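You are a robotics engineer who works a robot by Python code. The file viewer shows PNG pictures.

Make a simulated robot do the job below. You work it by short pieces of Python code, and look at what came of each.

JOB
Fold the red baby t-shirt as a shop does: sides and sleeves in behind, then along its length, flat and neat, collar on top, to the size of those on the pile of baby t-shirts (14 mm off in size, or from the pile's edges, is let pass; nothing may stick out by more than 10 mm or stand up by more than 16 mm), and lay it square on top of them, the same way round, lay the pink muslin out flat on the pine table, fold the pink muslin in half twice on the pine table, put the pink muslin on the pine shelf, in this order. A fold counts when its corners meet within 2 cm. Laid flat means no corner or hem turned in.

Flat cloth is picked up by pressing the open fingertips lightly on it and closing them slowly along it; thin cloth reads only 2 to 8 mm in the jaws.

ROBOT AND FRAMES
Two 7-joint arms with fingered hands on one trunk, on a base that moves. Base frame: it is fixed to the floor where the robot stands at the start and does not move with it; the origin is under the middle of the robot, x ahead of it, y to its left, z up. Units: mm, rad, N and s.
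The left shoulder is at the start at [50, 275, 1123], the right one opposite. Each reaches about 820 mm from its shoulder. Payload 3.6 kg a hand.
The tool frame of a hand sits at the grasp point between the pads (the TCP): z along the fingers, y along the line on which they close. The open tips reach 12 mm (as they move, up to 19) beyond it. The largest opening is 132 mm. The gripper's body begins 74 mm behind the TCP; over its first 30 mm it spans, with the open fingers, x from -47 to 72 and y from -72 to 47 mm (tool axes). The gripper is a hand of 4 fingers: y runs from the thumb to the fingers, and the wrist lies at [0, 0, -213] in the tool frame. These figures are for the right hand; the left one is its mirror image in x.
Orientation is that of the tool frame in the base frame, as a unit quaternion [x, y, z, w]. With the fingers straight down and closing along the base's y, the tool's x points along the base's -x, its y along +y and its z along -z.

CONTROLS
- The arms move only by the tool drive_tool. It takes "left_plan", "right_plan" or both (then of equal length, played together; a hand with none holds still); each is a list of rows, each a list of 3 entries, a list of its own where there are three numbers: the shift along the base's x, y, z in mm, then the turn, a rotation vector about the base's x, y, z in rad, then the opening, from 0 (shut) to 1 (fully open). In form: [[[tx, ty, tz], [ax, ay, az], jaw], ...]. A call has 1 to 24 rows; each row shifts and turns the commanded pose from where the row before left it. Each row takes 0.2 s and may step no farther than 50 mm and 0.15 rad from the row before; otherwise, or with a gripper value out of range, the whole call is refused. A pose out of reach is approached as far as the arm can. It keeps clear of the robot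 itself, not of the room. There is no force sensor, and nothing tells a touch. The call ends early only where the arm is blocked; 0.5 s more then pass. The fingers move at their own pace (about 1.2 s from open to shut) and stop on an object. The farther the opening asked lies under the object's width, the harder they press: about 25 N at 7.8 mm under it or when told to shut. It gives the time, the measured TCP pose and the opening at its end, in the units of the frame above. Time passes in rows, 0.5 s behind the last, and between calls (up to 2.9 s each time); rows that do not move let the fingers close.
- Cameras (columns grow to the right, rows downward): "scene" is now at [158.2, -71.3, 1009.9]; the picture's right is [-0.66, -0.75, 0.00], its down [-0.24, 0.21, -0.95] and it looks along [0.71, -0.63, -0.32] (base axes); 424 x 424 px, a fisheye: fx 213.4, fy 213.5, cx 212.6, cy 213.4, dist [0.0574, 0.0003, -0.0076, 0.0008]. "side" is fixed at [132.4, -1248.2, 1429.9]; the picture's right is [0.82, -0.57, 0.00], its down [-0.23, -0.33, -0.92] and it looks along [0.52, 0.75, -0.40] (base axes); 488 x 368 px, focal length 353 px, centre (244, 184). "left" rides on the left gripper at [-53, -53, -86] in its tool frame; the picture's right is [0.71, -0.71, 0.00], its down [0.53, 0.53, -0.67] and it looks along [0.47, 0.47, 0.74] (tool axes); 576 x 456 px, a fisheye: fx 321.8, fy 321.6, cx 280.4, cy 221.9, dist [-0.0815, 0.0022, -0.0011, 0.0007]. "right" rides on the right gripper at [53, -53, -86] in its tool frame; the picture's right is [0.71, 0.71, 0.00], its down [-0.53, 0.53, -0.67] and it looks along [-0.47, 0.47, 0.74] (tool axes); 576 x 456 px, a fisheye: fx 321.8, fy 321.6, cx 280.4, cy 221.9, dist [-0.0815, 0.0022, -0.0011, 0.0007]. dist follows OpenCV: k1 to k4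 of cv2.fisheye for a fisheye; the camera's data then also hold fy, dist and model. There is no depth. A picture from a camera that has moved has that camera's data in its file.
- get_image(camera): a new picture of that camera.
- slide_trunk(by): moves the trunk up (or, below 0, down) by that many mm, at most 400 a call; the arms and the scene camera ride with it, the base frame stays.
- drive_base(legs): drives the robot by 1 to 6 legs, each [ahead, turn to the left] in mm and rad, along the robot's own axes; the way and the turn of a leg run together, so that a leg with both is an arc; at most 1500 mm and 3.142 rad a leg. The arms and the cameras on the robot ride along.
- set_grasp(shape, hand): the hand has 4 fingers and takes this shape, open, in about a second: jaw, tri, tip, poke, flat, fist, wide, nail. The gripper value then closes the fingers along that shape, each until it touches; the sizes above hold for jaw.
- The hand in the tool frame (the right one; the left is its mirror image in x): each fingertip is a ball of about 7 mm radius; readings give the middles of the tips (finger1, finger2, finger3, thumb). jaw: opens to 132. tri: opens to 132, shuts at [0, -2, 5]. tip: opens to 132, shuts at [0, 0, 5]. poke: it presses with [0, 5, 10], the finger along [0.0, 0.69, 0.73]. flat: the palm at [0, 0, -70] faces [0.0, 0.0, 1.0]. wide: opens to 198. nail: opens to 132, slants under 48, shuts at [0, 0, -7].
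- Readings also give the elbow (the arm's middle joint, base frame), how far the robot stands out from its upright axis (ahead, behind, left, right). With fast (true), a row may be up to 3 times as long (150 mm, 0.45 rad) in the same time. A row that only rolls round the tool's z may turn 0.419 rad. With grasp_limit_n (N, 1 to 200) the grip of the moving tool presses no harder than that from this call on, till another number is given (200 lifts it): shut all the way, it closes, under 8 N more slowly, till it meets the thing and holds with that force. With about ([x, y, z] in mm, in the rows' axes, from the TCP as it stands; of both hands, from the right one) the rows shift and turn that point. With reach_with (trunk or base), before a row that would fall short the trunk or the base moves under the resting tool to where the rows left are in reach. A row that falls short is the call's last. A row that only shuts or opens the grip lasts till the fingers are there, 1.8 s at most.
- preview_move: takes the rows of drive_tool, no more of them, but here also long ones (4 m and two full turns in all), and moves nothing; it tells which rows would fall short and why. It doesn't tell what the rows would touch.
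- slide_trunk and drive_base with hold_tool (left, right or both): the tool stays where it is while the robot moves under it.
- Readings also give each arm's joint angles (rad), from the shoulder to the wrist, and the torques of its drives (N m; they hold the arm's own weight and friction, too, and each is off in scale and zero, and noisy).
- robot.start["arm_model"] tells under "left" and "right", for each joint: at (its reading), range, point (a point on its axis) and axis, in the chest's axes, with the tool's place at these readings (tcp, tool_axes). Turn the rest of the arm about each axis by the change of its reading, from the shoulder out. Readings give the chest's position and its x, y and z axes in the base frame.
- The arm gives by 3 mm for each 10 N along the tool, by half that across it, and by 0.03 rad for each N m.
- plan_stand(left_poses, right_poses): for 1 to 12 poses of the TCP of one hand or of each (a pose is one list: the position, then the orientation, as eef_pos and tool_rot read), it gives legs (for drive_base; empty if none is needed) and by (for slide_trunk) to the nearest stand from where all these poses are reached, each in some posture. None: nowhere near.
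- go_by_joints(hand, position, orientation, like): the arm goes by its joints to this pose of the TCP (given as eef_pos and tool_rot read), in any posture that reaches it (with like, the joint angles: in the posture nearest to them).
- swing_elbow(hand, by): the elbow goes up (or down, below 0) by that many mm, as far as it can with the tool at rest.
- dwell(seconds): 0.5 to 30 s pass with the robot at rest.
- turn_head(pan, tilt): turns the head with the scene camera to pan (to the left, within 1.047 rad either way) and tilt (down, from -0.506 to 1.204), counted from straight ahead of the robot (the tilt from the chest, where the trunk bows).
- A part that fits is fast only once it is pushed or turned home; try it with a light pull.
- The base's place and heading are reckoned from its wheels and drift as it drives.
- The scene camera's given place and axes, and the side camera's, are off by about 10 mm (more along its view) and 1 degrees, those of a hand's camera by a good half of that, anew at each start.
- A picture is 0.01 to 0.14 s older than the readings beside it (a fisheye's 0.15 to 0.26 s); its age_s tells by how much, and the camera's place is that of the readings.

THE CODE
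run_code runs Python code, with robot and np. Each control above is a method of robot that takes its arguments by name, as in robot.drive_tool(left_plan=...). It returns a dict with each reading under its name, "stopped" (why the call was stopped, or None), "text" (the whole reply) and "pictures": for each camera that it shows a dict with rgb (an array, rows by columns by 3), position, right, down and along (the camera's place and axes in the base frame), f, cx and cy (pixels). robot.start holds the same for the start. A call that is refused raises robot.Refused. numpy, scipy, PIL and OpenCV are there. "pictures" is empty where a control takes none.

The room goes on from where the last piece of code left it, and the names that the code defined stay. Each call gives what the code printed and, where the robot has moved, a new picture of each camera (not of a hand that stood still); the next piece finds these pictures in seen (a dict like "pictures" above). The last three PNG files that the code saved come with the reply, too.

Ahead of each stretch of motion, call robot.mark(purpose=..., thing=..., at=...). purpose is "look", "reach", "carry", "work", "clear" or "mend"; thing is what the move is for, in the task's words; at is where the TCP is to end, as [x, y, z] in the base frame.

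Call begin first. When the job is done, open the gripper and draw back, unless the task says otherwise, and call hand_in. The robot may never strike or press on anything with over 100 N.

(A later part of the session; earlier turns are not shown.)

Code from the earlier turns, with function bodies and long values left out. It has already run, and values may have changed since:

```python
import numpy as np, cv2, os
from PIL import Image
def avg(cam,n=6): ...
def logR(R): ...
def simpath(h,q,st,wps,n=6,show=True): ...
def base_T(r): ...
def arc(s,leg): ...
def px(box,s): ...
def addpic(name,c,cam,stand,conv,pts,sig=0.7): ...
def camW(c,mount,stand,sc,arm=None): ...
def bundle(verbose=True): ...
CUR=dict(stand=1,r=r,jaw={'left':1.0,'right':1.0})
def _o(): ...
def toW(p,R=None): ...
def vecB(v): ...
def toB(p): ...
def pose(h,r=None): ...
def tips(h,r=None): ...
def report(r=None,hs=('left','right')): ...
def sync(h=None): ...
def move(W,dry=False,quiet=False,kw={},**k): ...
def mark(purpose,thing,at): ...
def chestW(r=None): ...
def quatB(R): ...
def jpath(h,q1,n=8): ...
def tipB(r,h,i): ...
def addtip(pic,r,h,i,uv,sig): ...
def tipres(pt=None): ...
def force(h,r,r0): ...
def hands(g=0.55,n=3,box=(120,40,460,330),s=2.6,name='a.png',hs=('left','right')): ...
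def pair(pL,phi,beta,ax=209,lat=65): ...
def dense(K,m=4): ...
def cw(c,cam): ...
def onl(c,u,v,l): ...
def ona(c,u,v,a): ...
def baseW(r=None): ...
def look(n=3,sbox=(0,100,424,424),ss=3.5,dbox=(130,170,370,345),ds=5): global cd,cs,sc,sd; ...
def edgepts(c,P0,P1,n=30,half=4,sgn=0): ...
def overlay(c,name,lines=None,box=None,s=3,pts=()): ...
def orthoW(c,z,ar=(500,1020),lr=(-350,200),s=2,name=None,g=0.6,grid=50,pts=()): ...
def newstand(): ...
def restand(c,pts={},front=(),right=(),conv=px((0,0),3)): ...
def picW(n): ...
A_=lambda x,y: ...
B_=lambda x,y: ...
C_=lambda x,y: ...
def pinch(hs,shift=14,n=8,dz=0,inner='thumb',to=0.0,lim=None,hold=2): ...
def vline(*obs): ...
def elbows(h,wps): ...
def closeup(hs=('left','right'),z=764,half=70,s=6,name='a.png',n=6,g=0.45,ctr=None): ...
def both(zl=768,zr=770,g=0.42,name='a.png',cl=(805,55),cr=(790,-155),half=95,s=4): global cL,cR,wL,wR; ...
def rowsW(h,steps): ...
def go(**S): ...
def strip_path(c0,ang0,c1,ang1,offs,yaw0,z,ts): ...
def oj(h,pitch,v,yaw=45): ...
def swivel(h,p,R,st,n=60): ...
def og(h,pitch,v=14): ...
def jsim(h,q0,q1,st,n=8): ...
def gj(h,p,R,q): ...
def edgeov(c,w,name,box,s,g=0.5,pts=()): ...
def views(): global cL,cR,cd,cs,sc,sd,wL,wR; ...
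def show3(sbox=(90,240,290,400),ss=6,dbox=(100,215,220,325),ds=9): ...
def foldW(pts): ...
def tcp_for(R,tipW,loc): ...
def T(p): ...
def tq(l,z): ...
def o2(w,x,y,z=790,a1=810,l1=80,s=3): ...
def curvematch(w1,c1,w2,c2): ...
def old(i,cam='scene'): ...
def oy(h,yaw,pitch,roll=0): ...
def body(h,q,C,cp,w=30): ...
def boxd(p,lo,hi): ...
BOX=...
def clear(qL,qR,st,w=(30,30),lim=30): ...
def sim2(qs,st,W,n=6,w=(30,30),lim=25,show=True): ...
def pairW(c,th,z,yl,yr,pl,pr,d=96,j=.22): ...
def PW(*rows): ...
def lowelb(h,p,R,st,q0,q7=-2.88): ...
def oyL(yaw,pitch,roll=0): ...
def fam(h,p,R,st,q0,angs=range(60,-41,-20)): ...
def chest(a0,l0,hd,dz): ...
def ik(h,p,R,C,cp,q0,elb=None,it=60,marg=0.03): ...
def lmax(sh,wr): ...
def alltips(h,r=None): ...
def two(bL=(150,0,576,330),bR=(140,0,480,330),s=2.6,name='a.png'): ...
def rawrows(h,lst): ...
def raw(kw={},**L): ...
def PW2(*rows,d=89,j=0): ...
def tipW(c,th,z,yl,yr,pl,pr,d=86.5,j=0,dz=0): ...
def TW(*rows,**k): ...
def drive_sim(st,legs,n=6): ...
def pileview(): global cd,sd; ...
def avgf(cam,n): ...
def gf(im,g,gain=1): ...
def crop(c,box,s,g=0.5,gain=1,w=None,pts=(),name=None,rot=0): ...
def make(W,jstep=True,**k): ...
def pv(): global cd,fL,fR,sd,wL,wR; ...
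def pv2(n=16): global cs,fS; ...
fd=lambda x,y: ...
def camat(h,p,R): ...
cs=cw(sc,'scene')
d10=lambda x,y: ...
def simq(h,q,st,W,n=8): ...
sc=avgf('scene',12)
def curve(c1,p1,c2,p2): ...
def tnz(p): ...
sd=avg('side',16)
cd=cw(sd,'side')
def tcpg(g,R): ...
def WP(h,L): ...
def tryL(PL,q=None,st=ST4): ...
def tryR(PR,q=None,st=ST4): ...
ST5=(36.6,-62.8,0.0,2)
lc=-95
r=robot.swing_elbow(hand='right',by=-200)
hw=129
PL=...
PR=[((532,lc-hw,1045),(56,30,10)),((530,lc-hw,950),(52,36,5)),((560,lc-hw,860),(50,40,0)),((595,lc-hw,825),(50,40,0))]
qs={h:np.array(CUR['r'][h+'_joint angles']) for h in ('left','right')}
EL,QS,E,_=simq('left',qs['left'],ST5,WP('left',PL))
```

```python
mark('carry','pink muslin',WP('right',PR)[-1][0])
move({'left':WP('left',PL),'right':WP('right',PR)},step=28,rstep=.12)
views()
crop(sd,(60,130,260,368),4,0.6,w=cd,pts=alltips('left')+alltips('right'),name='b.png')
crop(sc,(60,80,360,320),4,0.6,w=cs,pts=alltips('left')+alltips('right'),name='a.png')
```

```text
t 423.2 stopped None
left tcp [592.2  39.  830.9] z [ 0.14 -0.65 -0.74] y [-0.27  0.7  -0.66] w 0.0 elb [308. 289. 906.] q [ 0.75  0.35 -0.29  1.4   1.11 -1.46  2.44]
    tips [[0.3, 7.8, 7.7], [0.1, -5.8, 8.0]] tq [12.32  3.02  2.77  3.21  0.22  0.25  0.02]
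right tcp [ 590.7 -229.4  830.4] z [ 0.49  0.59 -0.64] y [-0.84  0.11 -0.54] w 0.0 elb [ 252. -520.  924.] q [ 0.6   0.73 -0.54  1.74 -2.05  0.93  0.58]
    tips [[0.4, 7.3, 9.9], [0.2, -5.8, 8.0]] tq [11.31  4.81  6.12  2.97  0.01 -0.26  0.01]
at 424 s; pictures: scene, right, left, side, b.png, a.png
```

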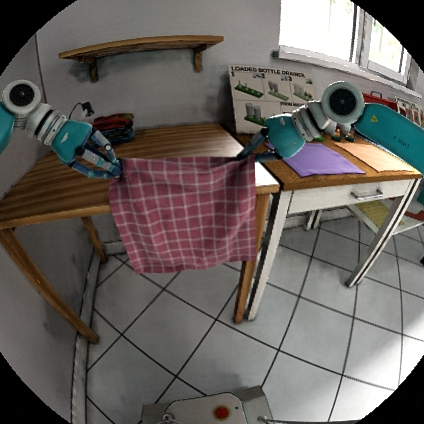

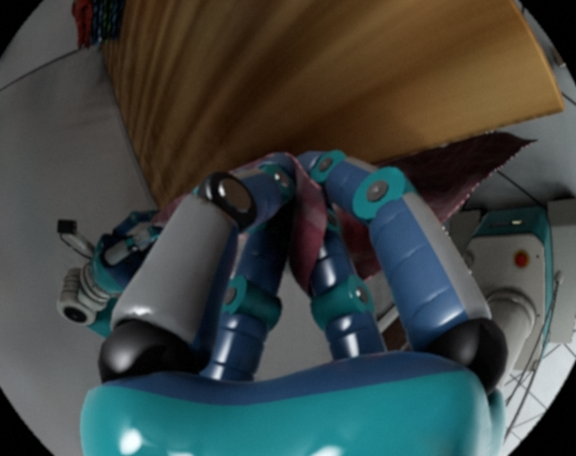

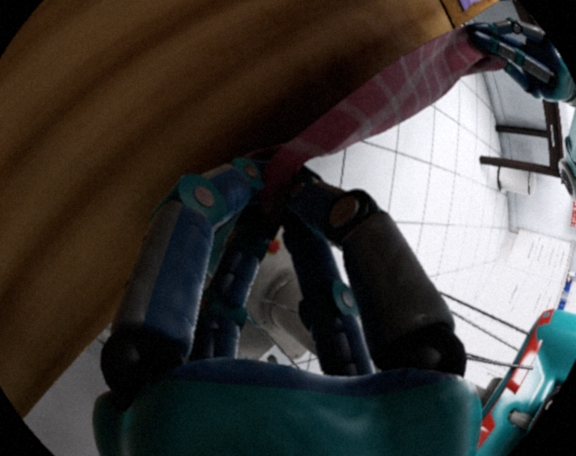

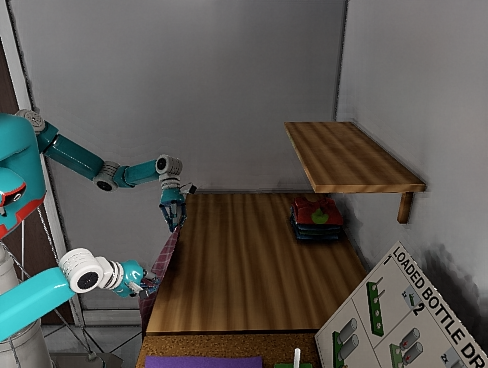

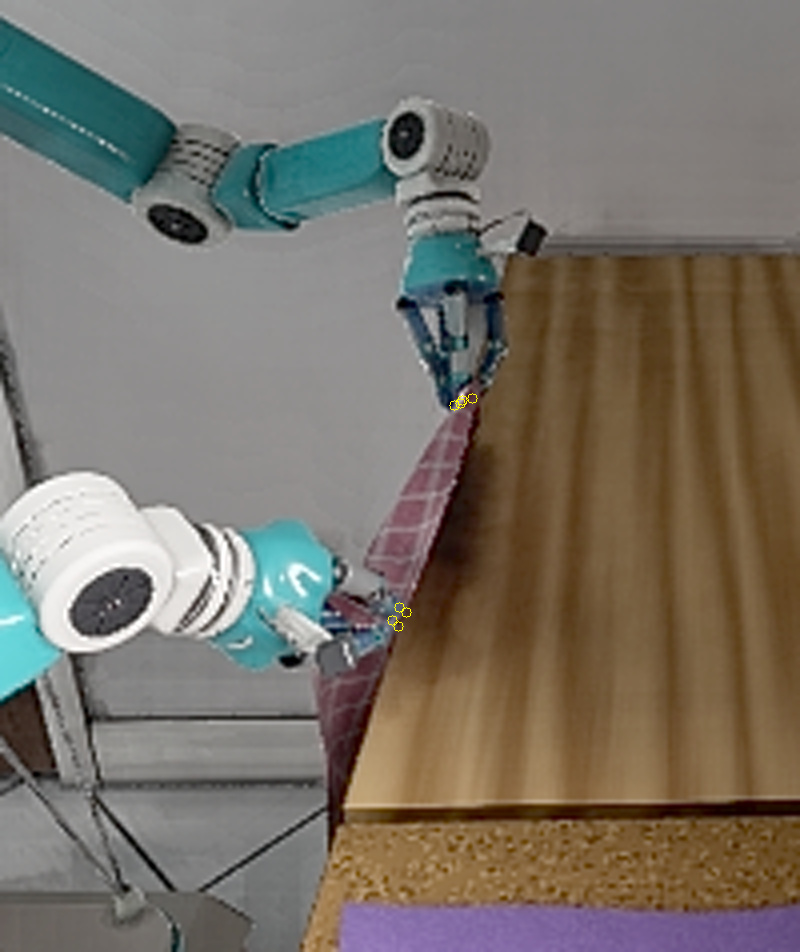

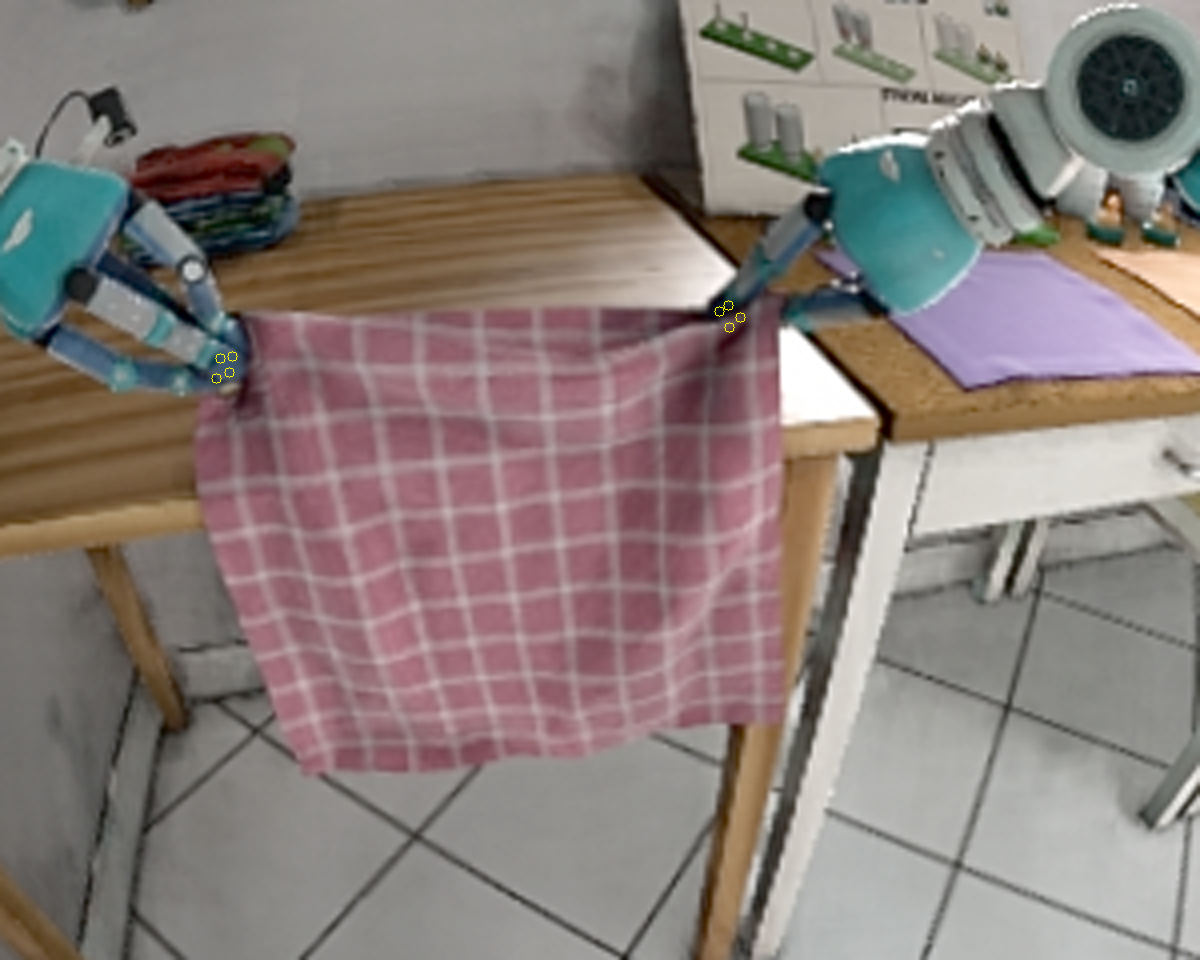

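```python
qs={h:np.array(CUR['r'][h+'_joint angles']) for h in ('left','right')}
print(clear(qs['left'],qs['right'],np.array((310,-62.8,0,2)),(0,0),60))
mark('work','pink muslin',pose('right')[0]+[273,0,0])
r=robot.drive_base(legs=[[273,0]]); CUR['r']=r; sync(); print(r['stopped'],baseW()); report()
views(); overlay(cs,'a.png',box=(0,60,424,360),s=3,pts=alltips('left')+alltips('right'))
crop(sd,(130,150,330,350),5,0.6,w=cd,pts=alltips('left')+alltips('right'),name='b.png')
```

```text
{'Lfing-table': 55, 'Rfing-table': 56}
None [311.65 -57.91   0.  ]
t 426.5 stopped None
left tcp [862.9  39.1 831.5] z [ 0.14 -0.65 -0.75] y [-0.27  0.7  -0.66] w 0.0 elb [579. 288. 908.] q [ 0.76  0.35 -0.29  1.4   1.11 -1.46  2.45]
    tips [[0.3, 7.8, 7.7], [0.1, -5.8, 8.0]] tq [12.08  2.54  2.78  2.84  0.13  0.37 -0.01]
right tcp [ 861.8 -228.7  830.9] z [ 0.49  0.59 -0.64] y [-0.84  0.11 -0.54] w 0.0 elb [ 525. -521.  924.] q [ 0.6   0.73 -0.54  1.74 -2.05  0.93  0.58]
    tips [[0.4, 7.3, 9.9], [0.2, -5.8, 8.0]] tq [10.27  5.02  5.64  2.64 -0.02 -0.43 -0.11]
at 427 s; pictures: scene, right, left, side, a.png, b.png
```

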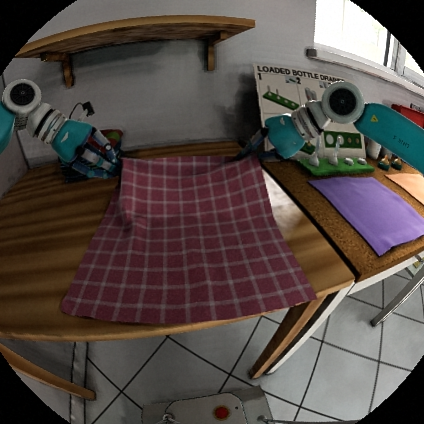

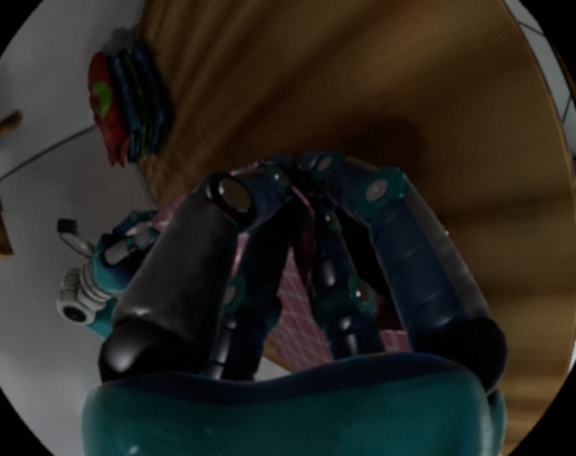

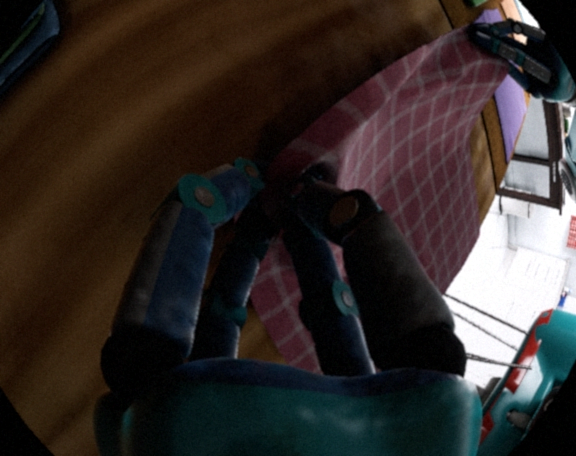

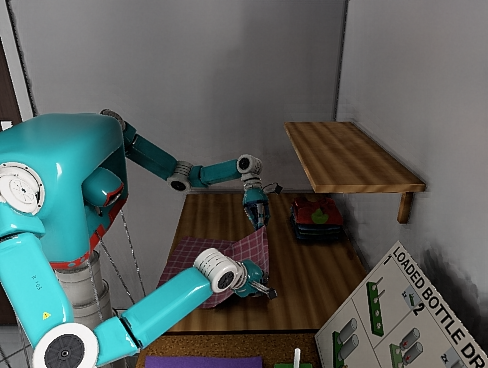

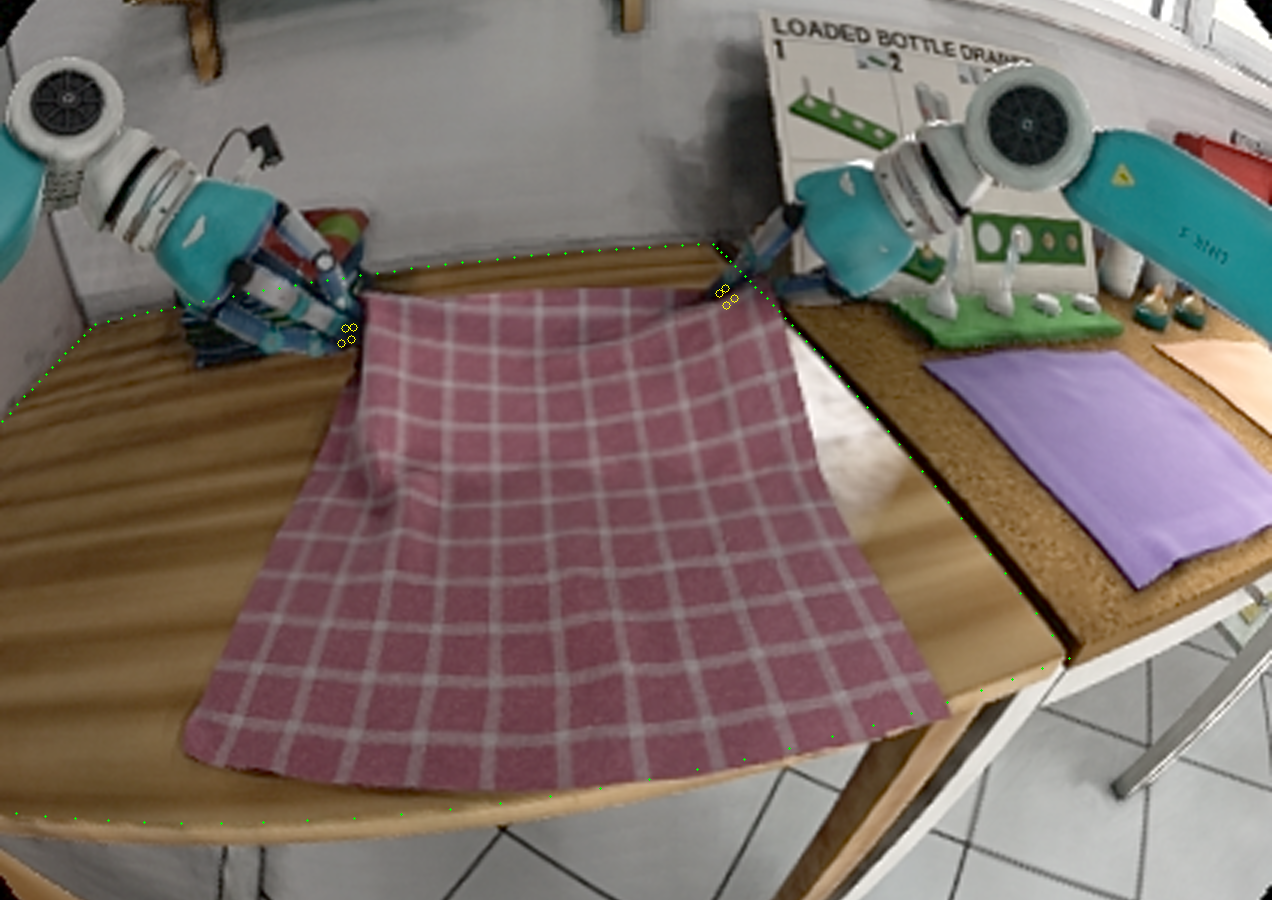

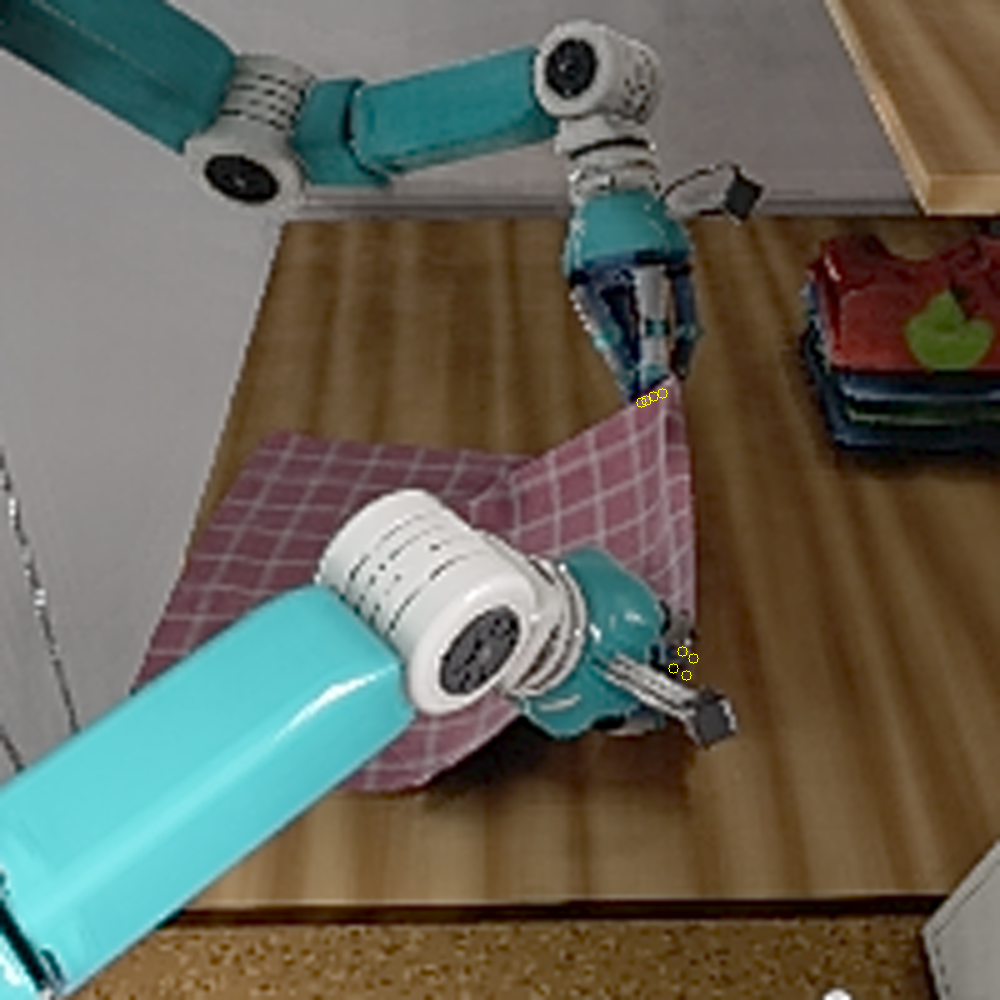

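```python
BOX['pile']=([991,52,759],[1146,237,852])
ST6=(311.6,-57.9,0.0,2)
orthoW(cs,761,ar=(540,960),lr=(-330,130),s=2.4,name='a.png')
PL=[((880,34,812),(-80,47,-55)),((889,35,788),(-82,45,-60))]
PR=[((886,-223,812),(52,40,0)),((899,-223,788),(55,40,0))]
qs={h:np.array(CUR['r'][h+'_joint angles']) for h in ('left','right')}
qe=sim2(qs,ST6,{'left':WP('left',PL),'right':WP('right',PR)},w=(0,0),lim=40)
print(clear(qe['left'],qe['right'],np.array(ST6),(40,40),40))
```

```text
l [879.  39. 818.] err 0 elb [589. 281. 909.] wr [854. 184. 975.] [ 0.79  0.32 -0.28  1.26  1.15 -1.44  2.38]
r [ 882. -228.  817.] err 0 elb [ 537. -510.  920.] wr [ 781. -357.  955.] [ 0.63  0.71 -0.56  1.62 -1.96  0.91  0.45]
      {'Rcam-poster': 39}
l [888.  41. 794.] err 0 elb [591. 272. 910.] wr [867. 191. 946.] [ 0.81  0.29 -0.26  1.11  1.18 -1.41  2.32]
r [ 895. -228.  793.] err 0 elb [ 545. -498.  917.] wr [ 801. -363.  931.] [ 0.66  0.67 -0.57  1.48 -1.87  0.89  0.27]
      {'Lfing-table': 15, 'Rcam-poster': 20, 'Rfing-table': 19, 'Lcam-pile': 31}
{'Lfing-table': 5, 'Rfing-table': 8, 'Rcam-poster': 20, 'Lcam-pile': 31}
at 427 s; pictures: a.png
```

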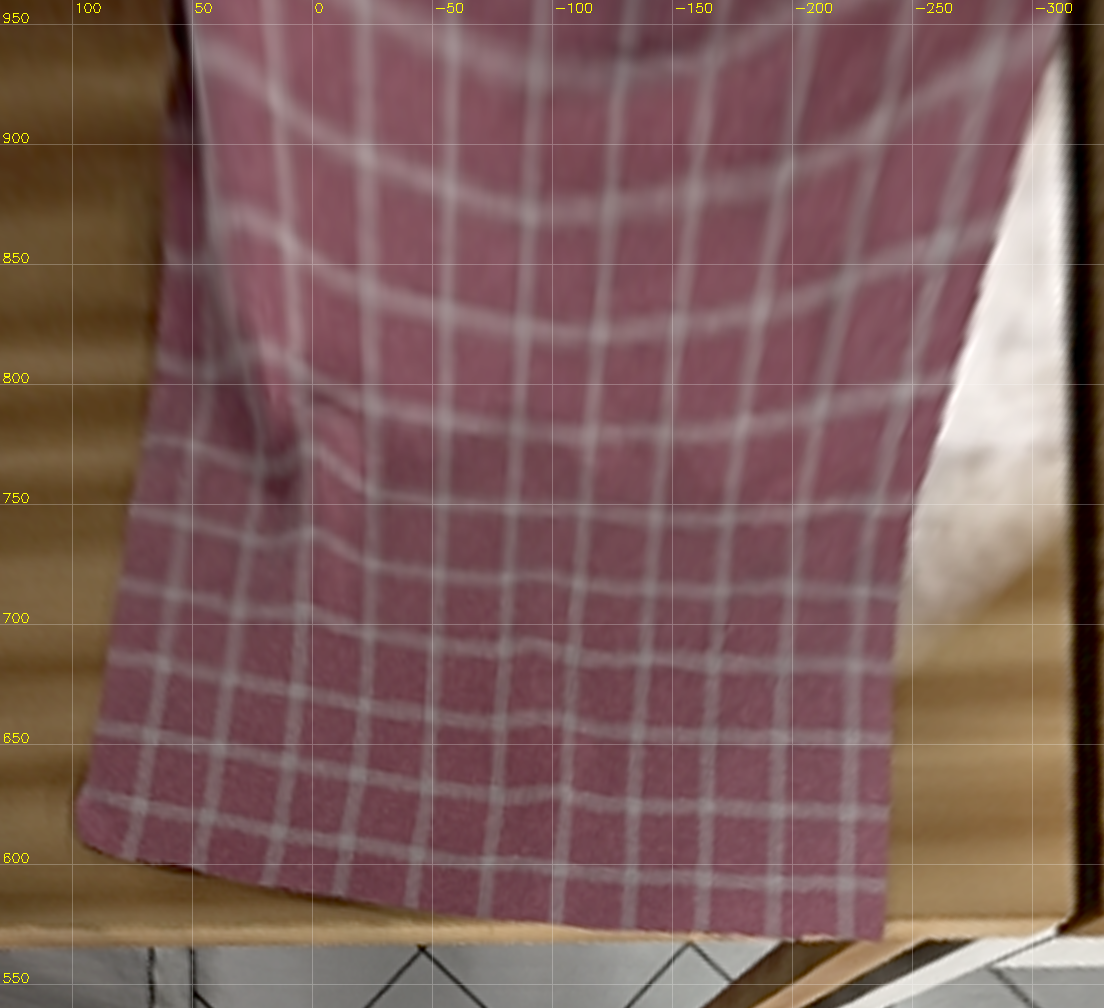

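```python
cL=avg('left',16); wL=cw(cL,'left'); cR=avg('right',16); wR=cw(cR,'right'); sc=avg('scene',16); cs=cw(sc,'scene')
a=crop(cL,(150,20,480,400),2.4,0.45,gain=1.2); b=crop(cR,(150,20,480,400),2.4,0.45,gain=1.2)
Image.fromarray(np.hstack([a,b])).save('a.png')
crop(sc,(80,130,170,250),9,0.5,name='b.png')
```

```text
at 427 s; pictures: a.png, b.png
```

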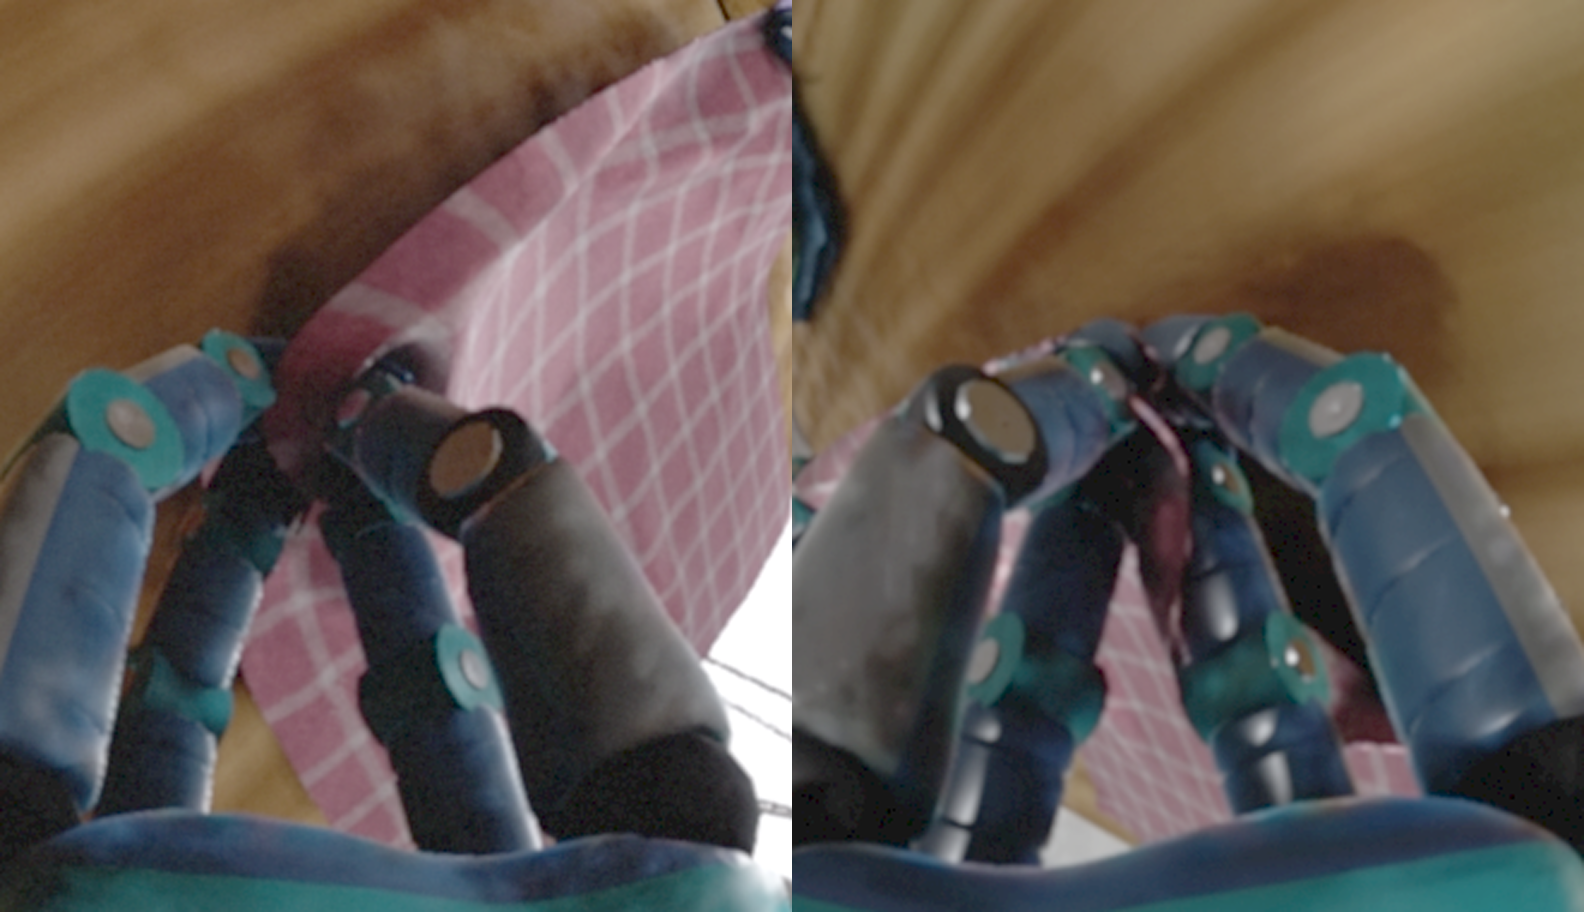

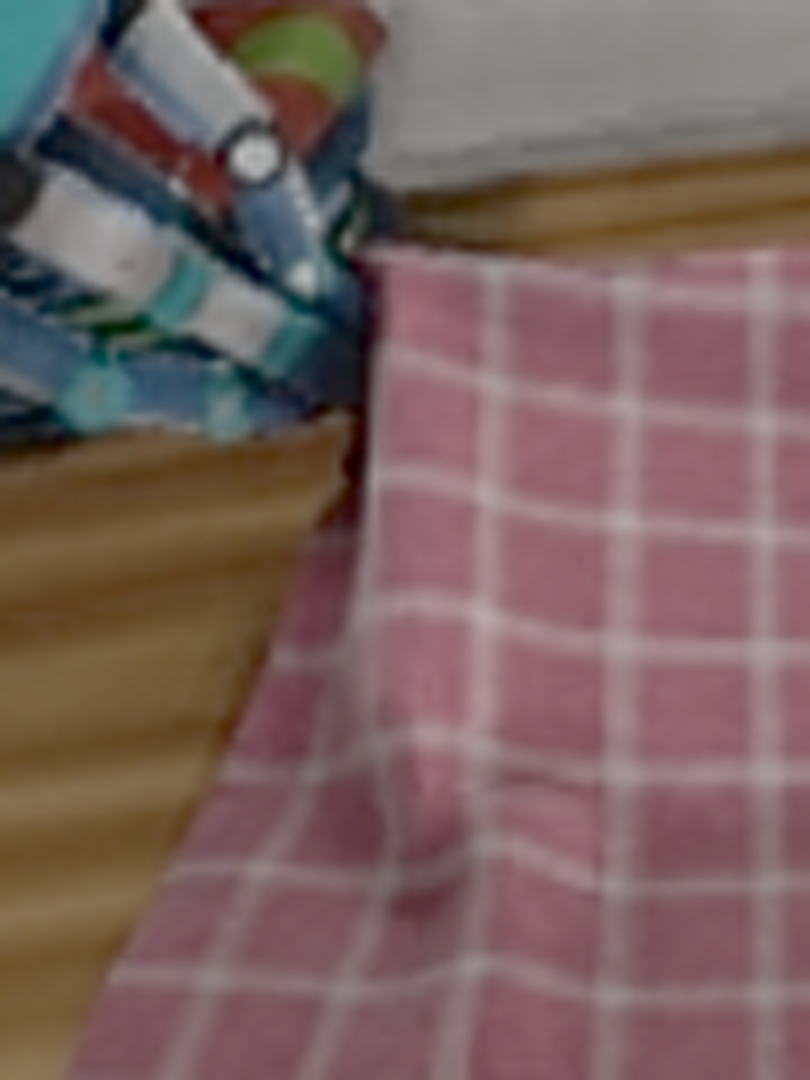

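```python
PL=[((880,52,808),(-82,46,-62))]
PR=[((888,-221,808),(52,40,0))]
r0=CUR['r']
mark('work','pink muslin',WP('right',PR)[-1][0])
r=move({'left':WP('left',PL),'right':WP('right',PR)},step=10,rstep=.08)
print(force('left',r,r0).round(1),force('right',r,r0).round(1))
views(); cL=avg('left',16); wL=cw(cL,'left'); cR=avg('right',16); wR=cw(cR,'right')
a=crop(cL,(150,20,480,400),2.4,0.45,gain=1.2); b=crop(cR,(150,20,480,400),2.4,0.45,gain=1.2)
Image.fromarray(np.hstack([a,b])).save('a.png')
crop(sc,(40,120,340,340),4,0.55,w=cs,pts=alltips('left')+alltips('right'),name='b.png')
```

```text
t 428.1 stopped None
left tcp [879.1  56.5 813.2] z [ 0.09 -0.69 -0.72] y [-0.38  0.64 -0.66] w 0.0 elb [586. 283. 915.] q [ 0.79  0.34 -0.24  1.21  1.18 -1.46  2.4 ]
    tips [[0.3, 7.8, 7.7], [0.1, -5.8, 8.0]] tq [12.6   4.62  2.73  2.95  0.13  0.07  0.1 ]
right tcp [ 884.6 -225.1  812.5] z [ 0.47  0.61 -0.64] y [-0.84  0.07 -0.54] w 0.0 elb [ 539. -506.  924.] q [ 0.64  0.69 -0.56  1.58 -1.96  0.89  0.42]
    tips [[-0.3, 6.0, 10.4], [0.2, -5.8, 8.0]] tq [10.93  6.32  6.13  2.08 -0.27 -0.21  0.04]
[ 1.6 -3.6 -2.2] [-0.7  2.  -0.8]
at 428 s; pictures: scene, right, left, side, a.png, b.png
```

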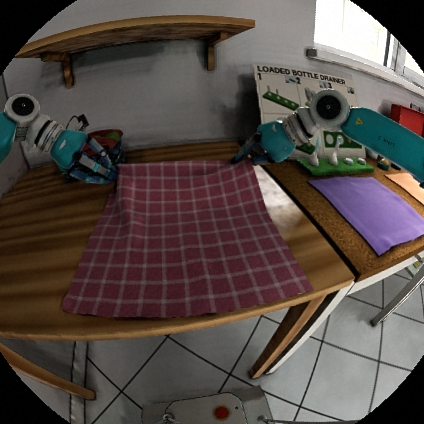

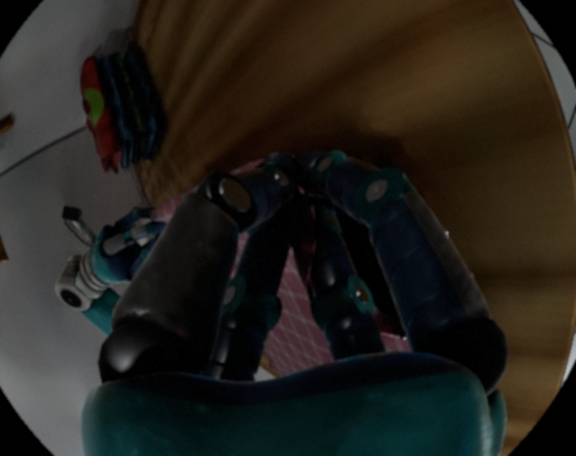

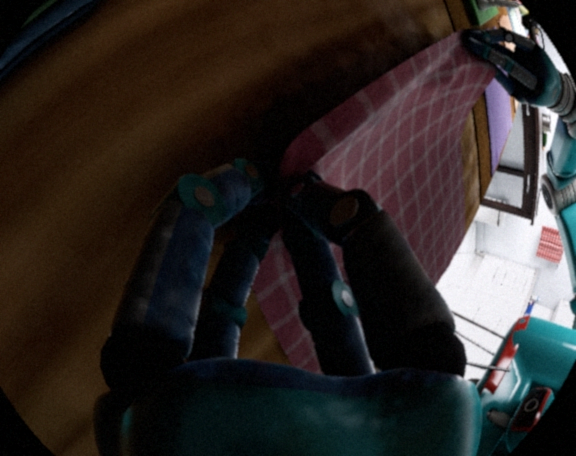

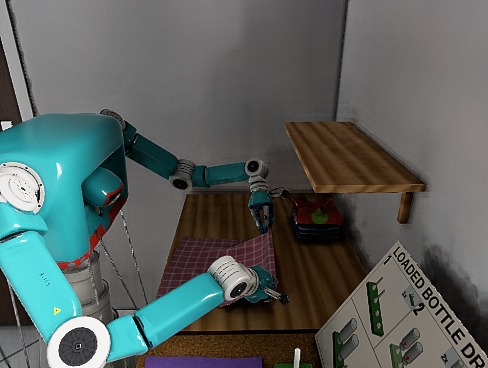

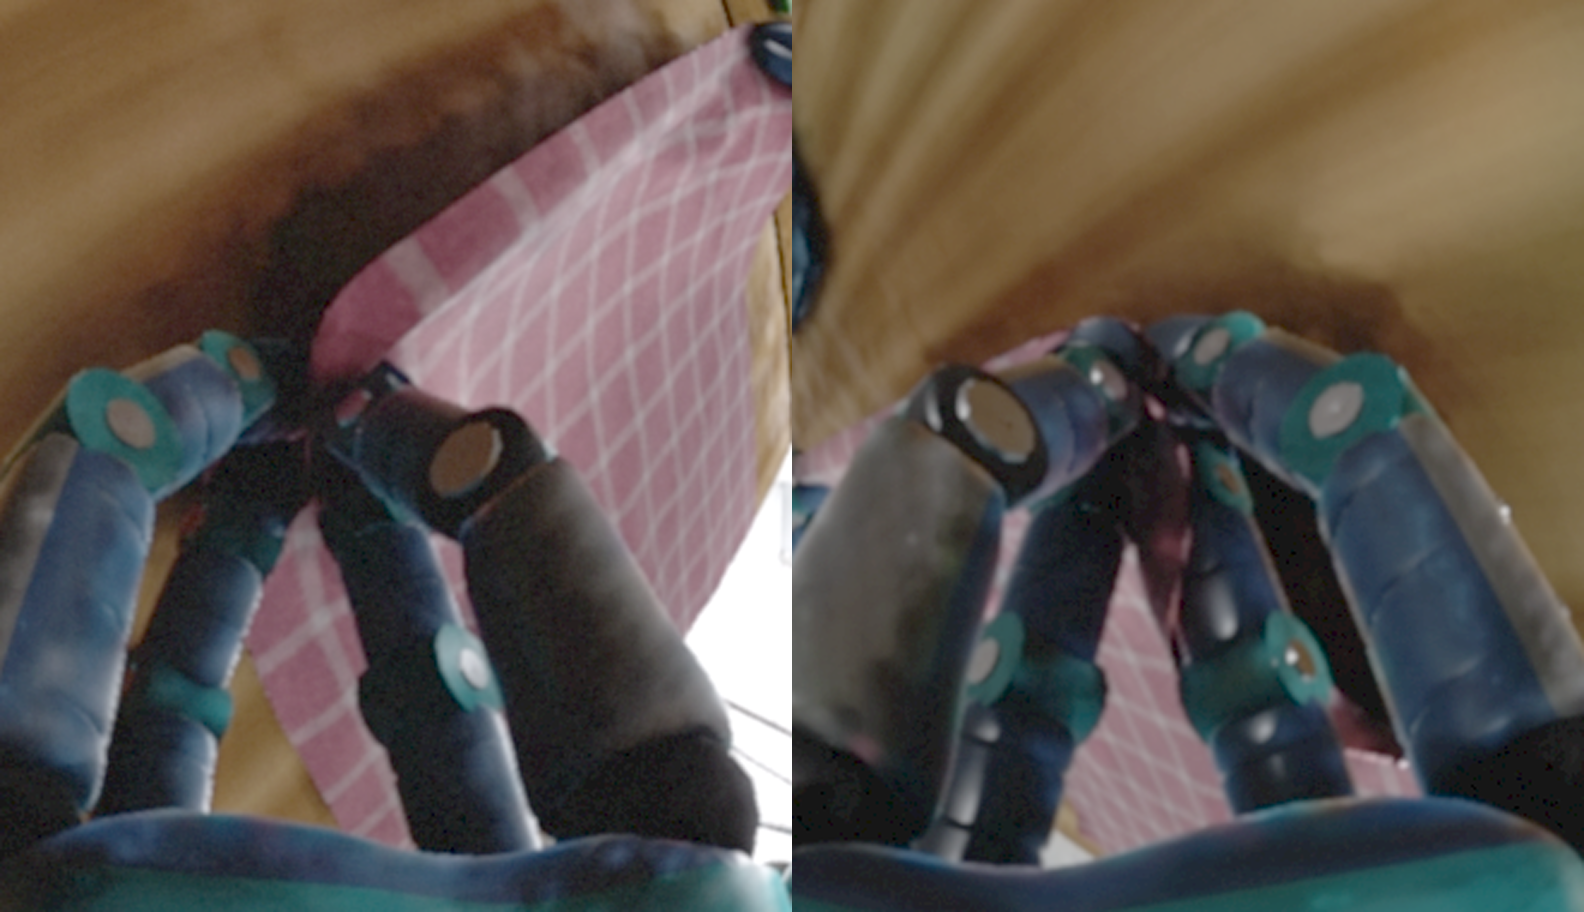

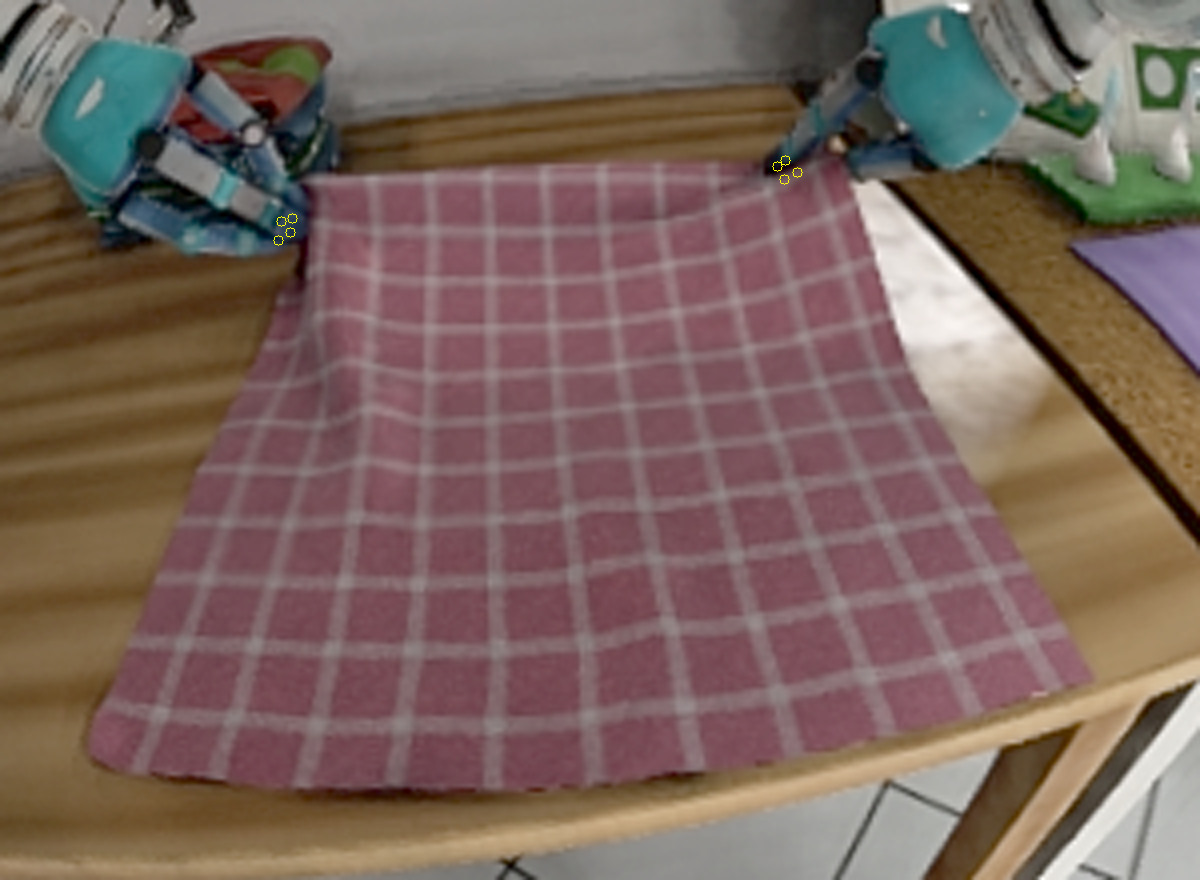

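```python
PL=[((888,52,783),(-82,46,-62))]
PR=[((897,-218,783),(52,42,0))]
qs={h:np.array(CUR['r'][h+'_joint angles']) for h in ('left','right')}
qe=sim2(qs,ST6,{'left':WP('left',PL),'right':WP('right',PR)},w=(0,0),lim=40)
print(clear(qe['left'],qe['right'],np.array(ST6),(36,36),40))
PL2=[((888,107,790),(-82,46,-62))]
PR2=[((885,-273,790),(52,42,0))]
qe2=sim2(qe,ST6,{'left':WP('left',PL2),'right':WP('right',PR2)},w=(36,36),lim=40)
r0=CUR['r']
mark('work','pink muslin',WP('right',PR)[-1][0])
r=move({'left':WP('left',PL),'right':WP('right',PR)},step=9,rstep=.08)
print(force('left',r,r0).round(1),force('right',r,r0).round(1))
views(); cL=avg('left',16); wL=cw(cL,'left'); cR=avg('right',16); wR=cw(cR,'right')
a=crop(cL,(150,20,480,400),2.4,0.45,gain=1.2); b=crop(cR,(150,20,480,400),2.4,0.45,gain=1.2)
Image.fromarray(np.hstack([a,b])).save('a.png')
crop(sc,(40,120,340,340),4,0.55,w=cs,pts=alltips('left')+alltips('right'),name='b.png')
```

```text
l [887.  58. 789.] err 0 elb [589. 280. 909.] wr [867. 205. 943.] [ 0.79  0.32 -0.25  1.12  1.18 -1.42  2.34]
r [ 893. -223.  788.] err 0 elb [ 546. -495.  916.] wr [ 795. -348.  932.] [ 0.66  0.66 -0.59  1.51 -1.97  0.9   0.4 ]
      {'Lfing-table': 11, 'Rfing-table': 14, 'Rcam-poster': 27, 'Lcam-pile': 26}
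{'Lfing-table': 2, 'Rfing-table': 5, 'Lcam-pile': 26, 'Rcam-poster': 27}
l [887. 113. 796.] err 0 elb [583. 309. 913.] wr [867. 260. 950.] [ 0.77  0.4  -0.2   1.12  1.23 -1.49  2.28]
r [ 881. -278.  795.] err 0 elb [ 523. -529.  925.] wr [ 783. -403.  939.] [ 0.59  0.78 -0.53  1.56 -1.85  0.91  0.3 ]
      {'Lfing-table': 4, 'Rfing-table': 7, 'Lcam-pile': 28, 'Rcam-poster': 31}
t 429.5 stopped None
left tcp [886.5  56.8 788.2] z [ 0.09 -0.68 -0.72] y [-0.39  0.64 -0.66] w 0.0 elb [588. 276. 915.] q [ 0.8   0.32 -0.25  1.11  1.17 -1.42  2.33]
    tips [[0.3, 7.8, 7.7], [0.1, -5.8, 8.0]] tq [13.44  4.27  2.68  3.07  0.25  0.08  0.08]
right tcp [ 892.8 -222.8  788.1] z [ 0.46  0.59 -0.67] y [-0.85  0.06 -0.53] w 0.0 elb [ 545. -494.  921.] q [ 0.66  0.65 -0.6   1.5  -1.98  0.88  0.4 ]
    tips [[-0.3, 6.0, 10.4], [0.2, -5.8, 8.0]] tq [11.09  6.12  5.98  2.69 -0.11 -0.2   0.02]
[-0.6  0.8 -0.6] [ 1.7 -0.1 -1.1]
at 430 s; pictures: scene, right, left, side, a.png, b.png
```

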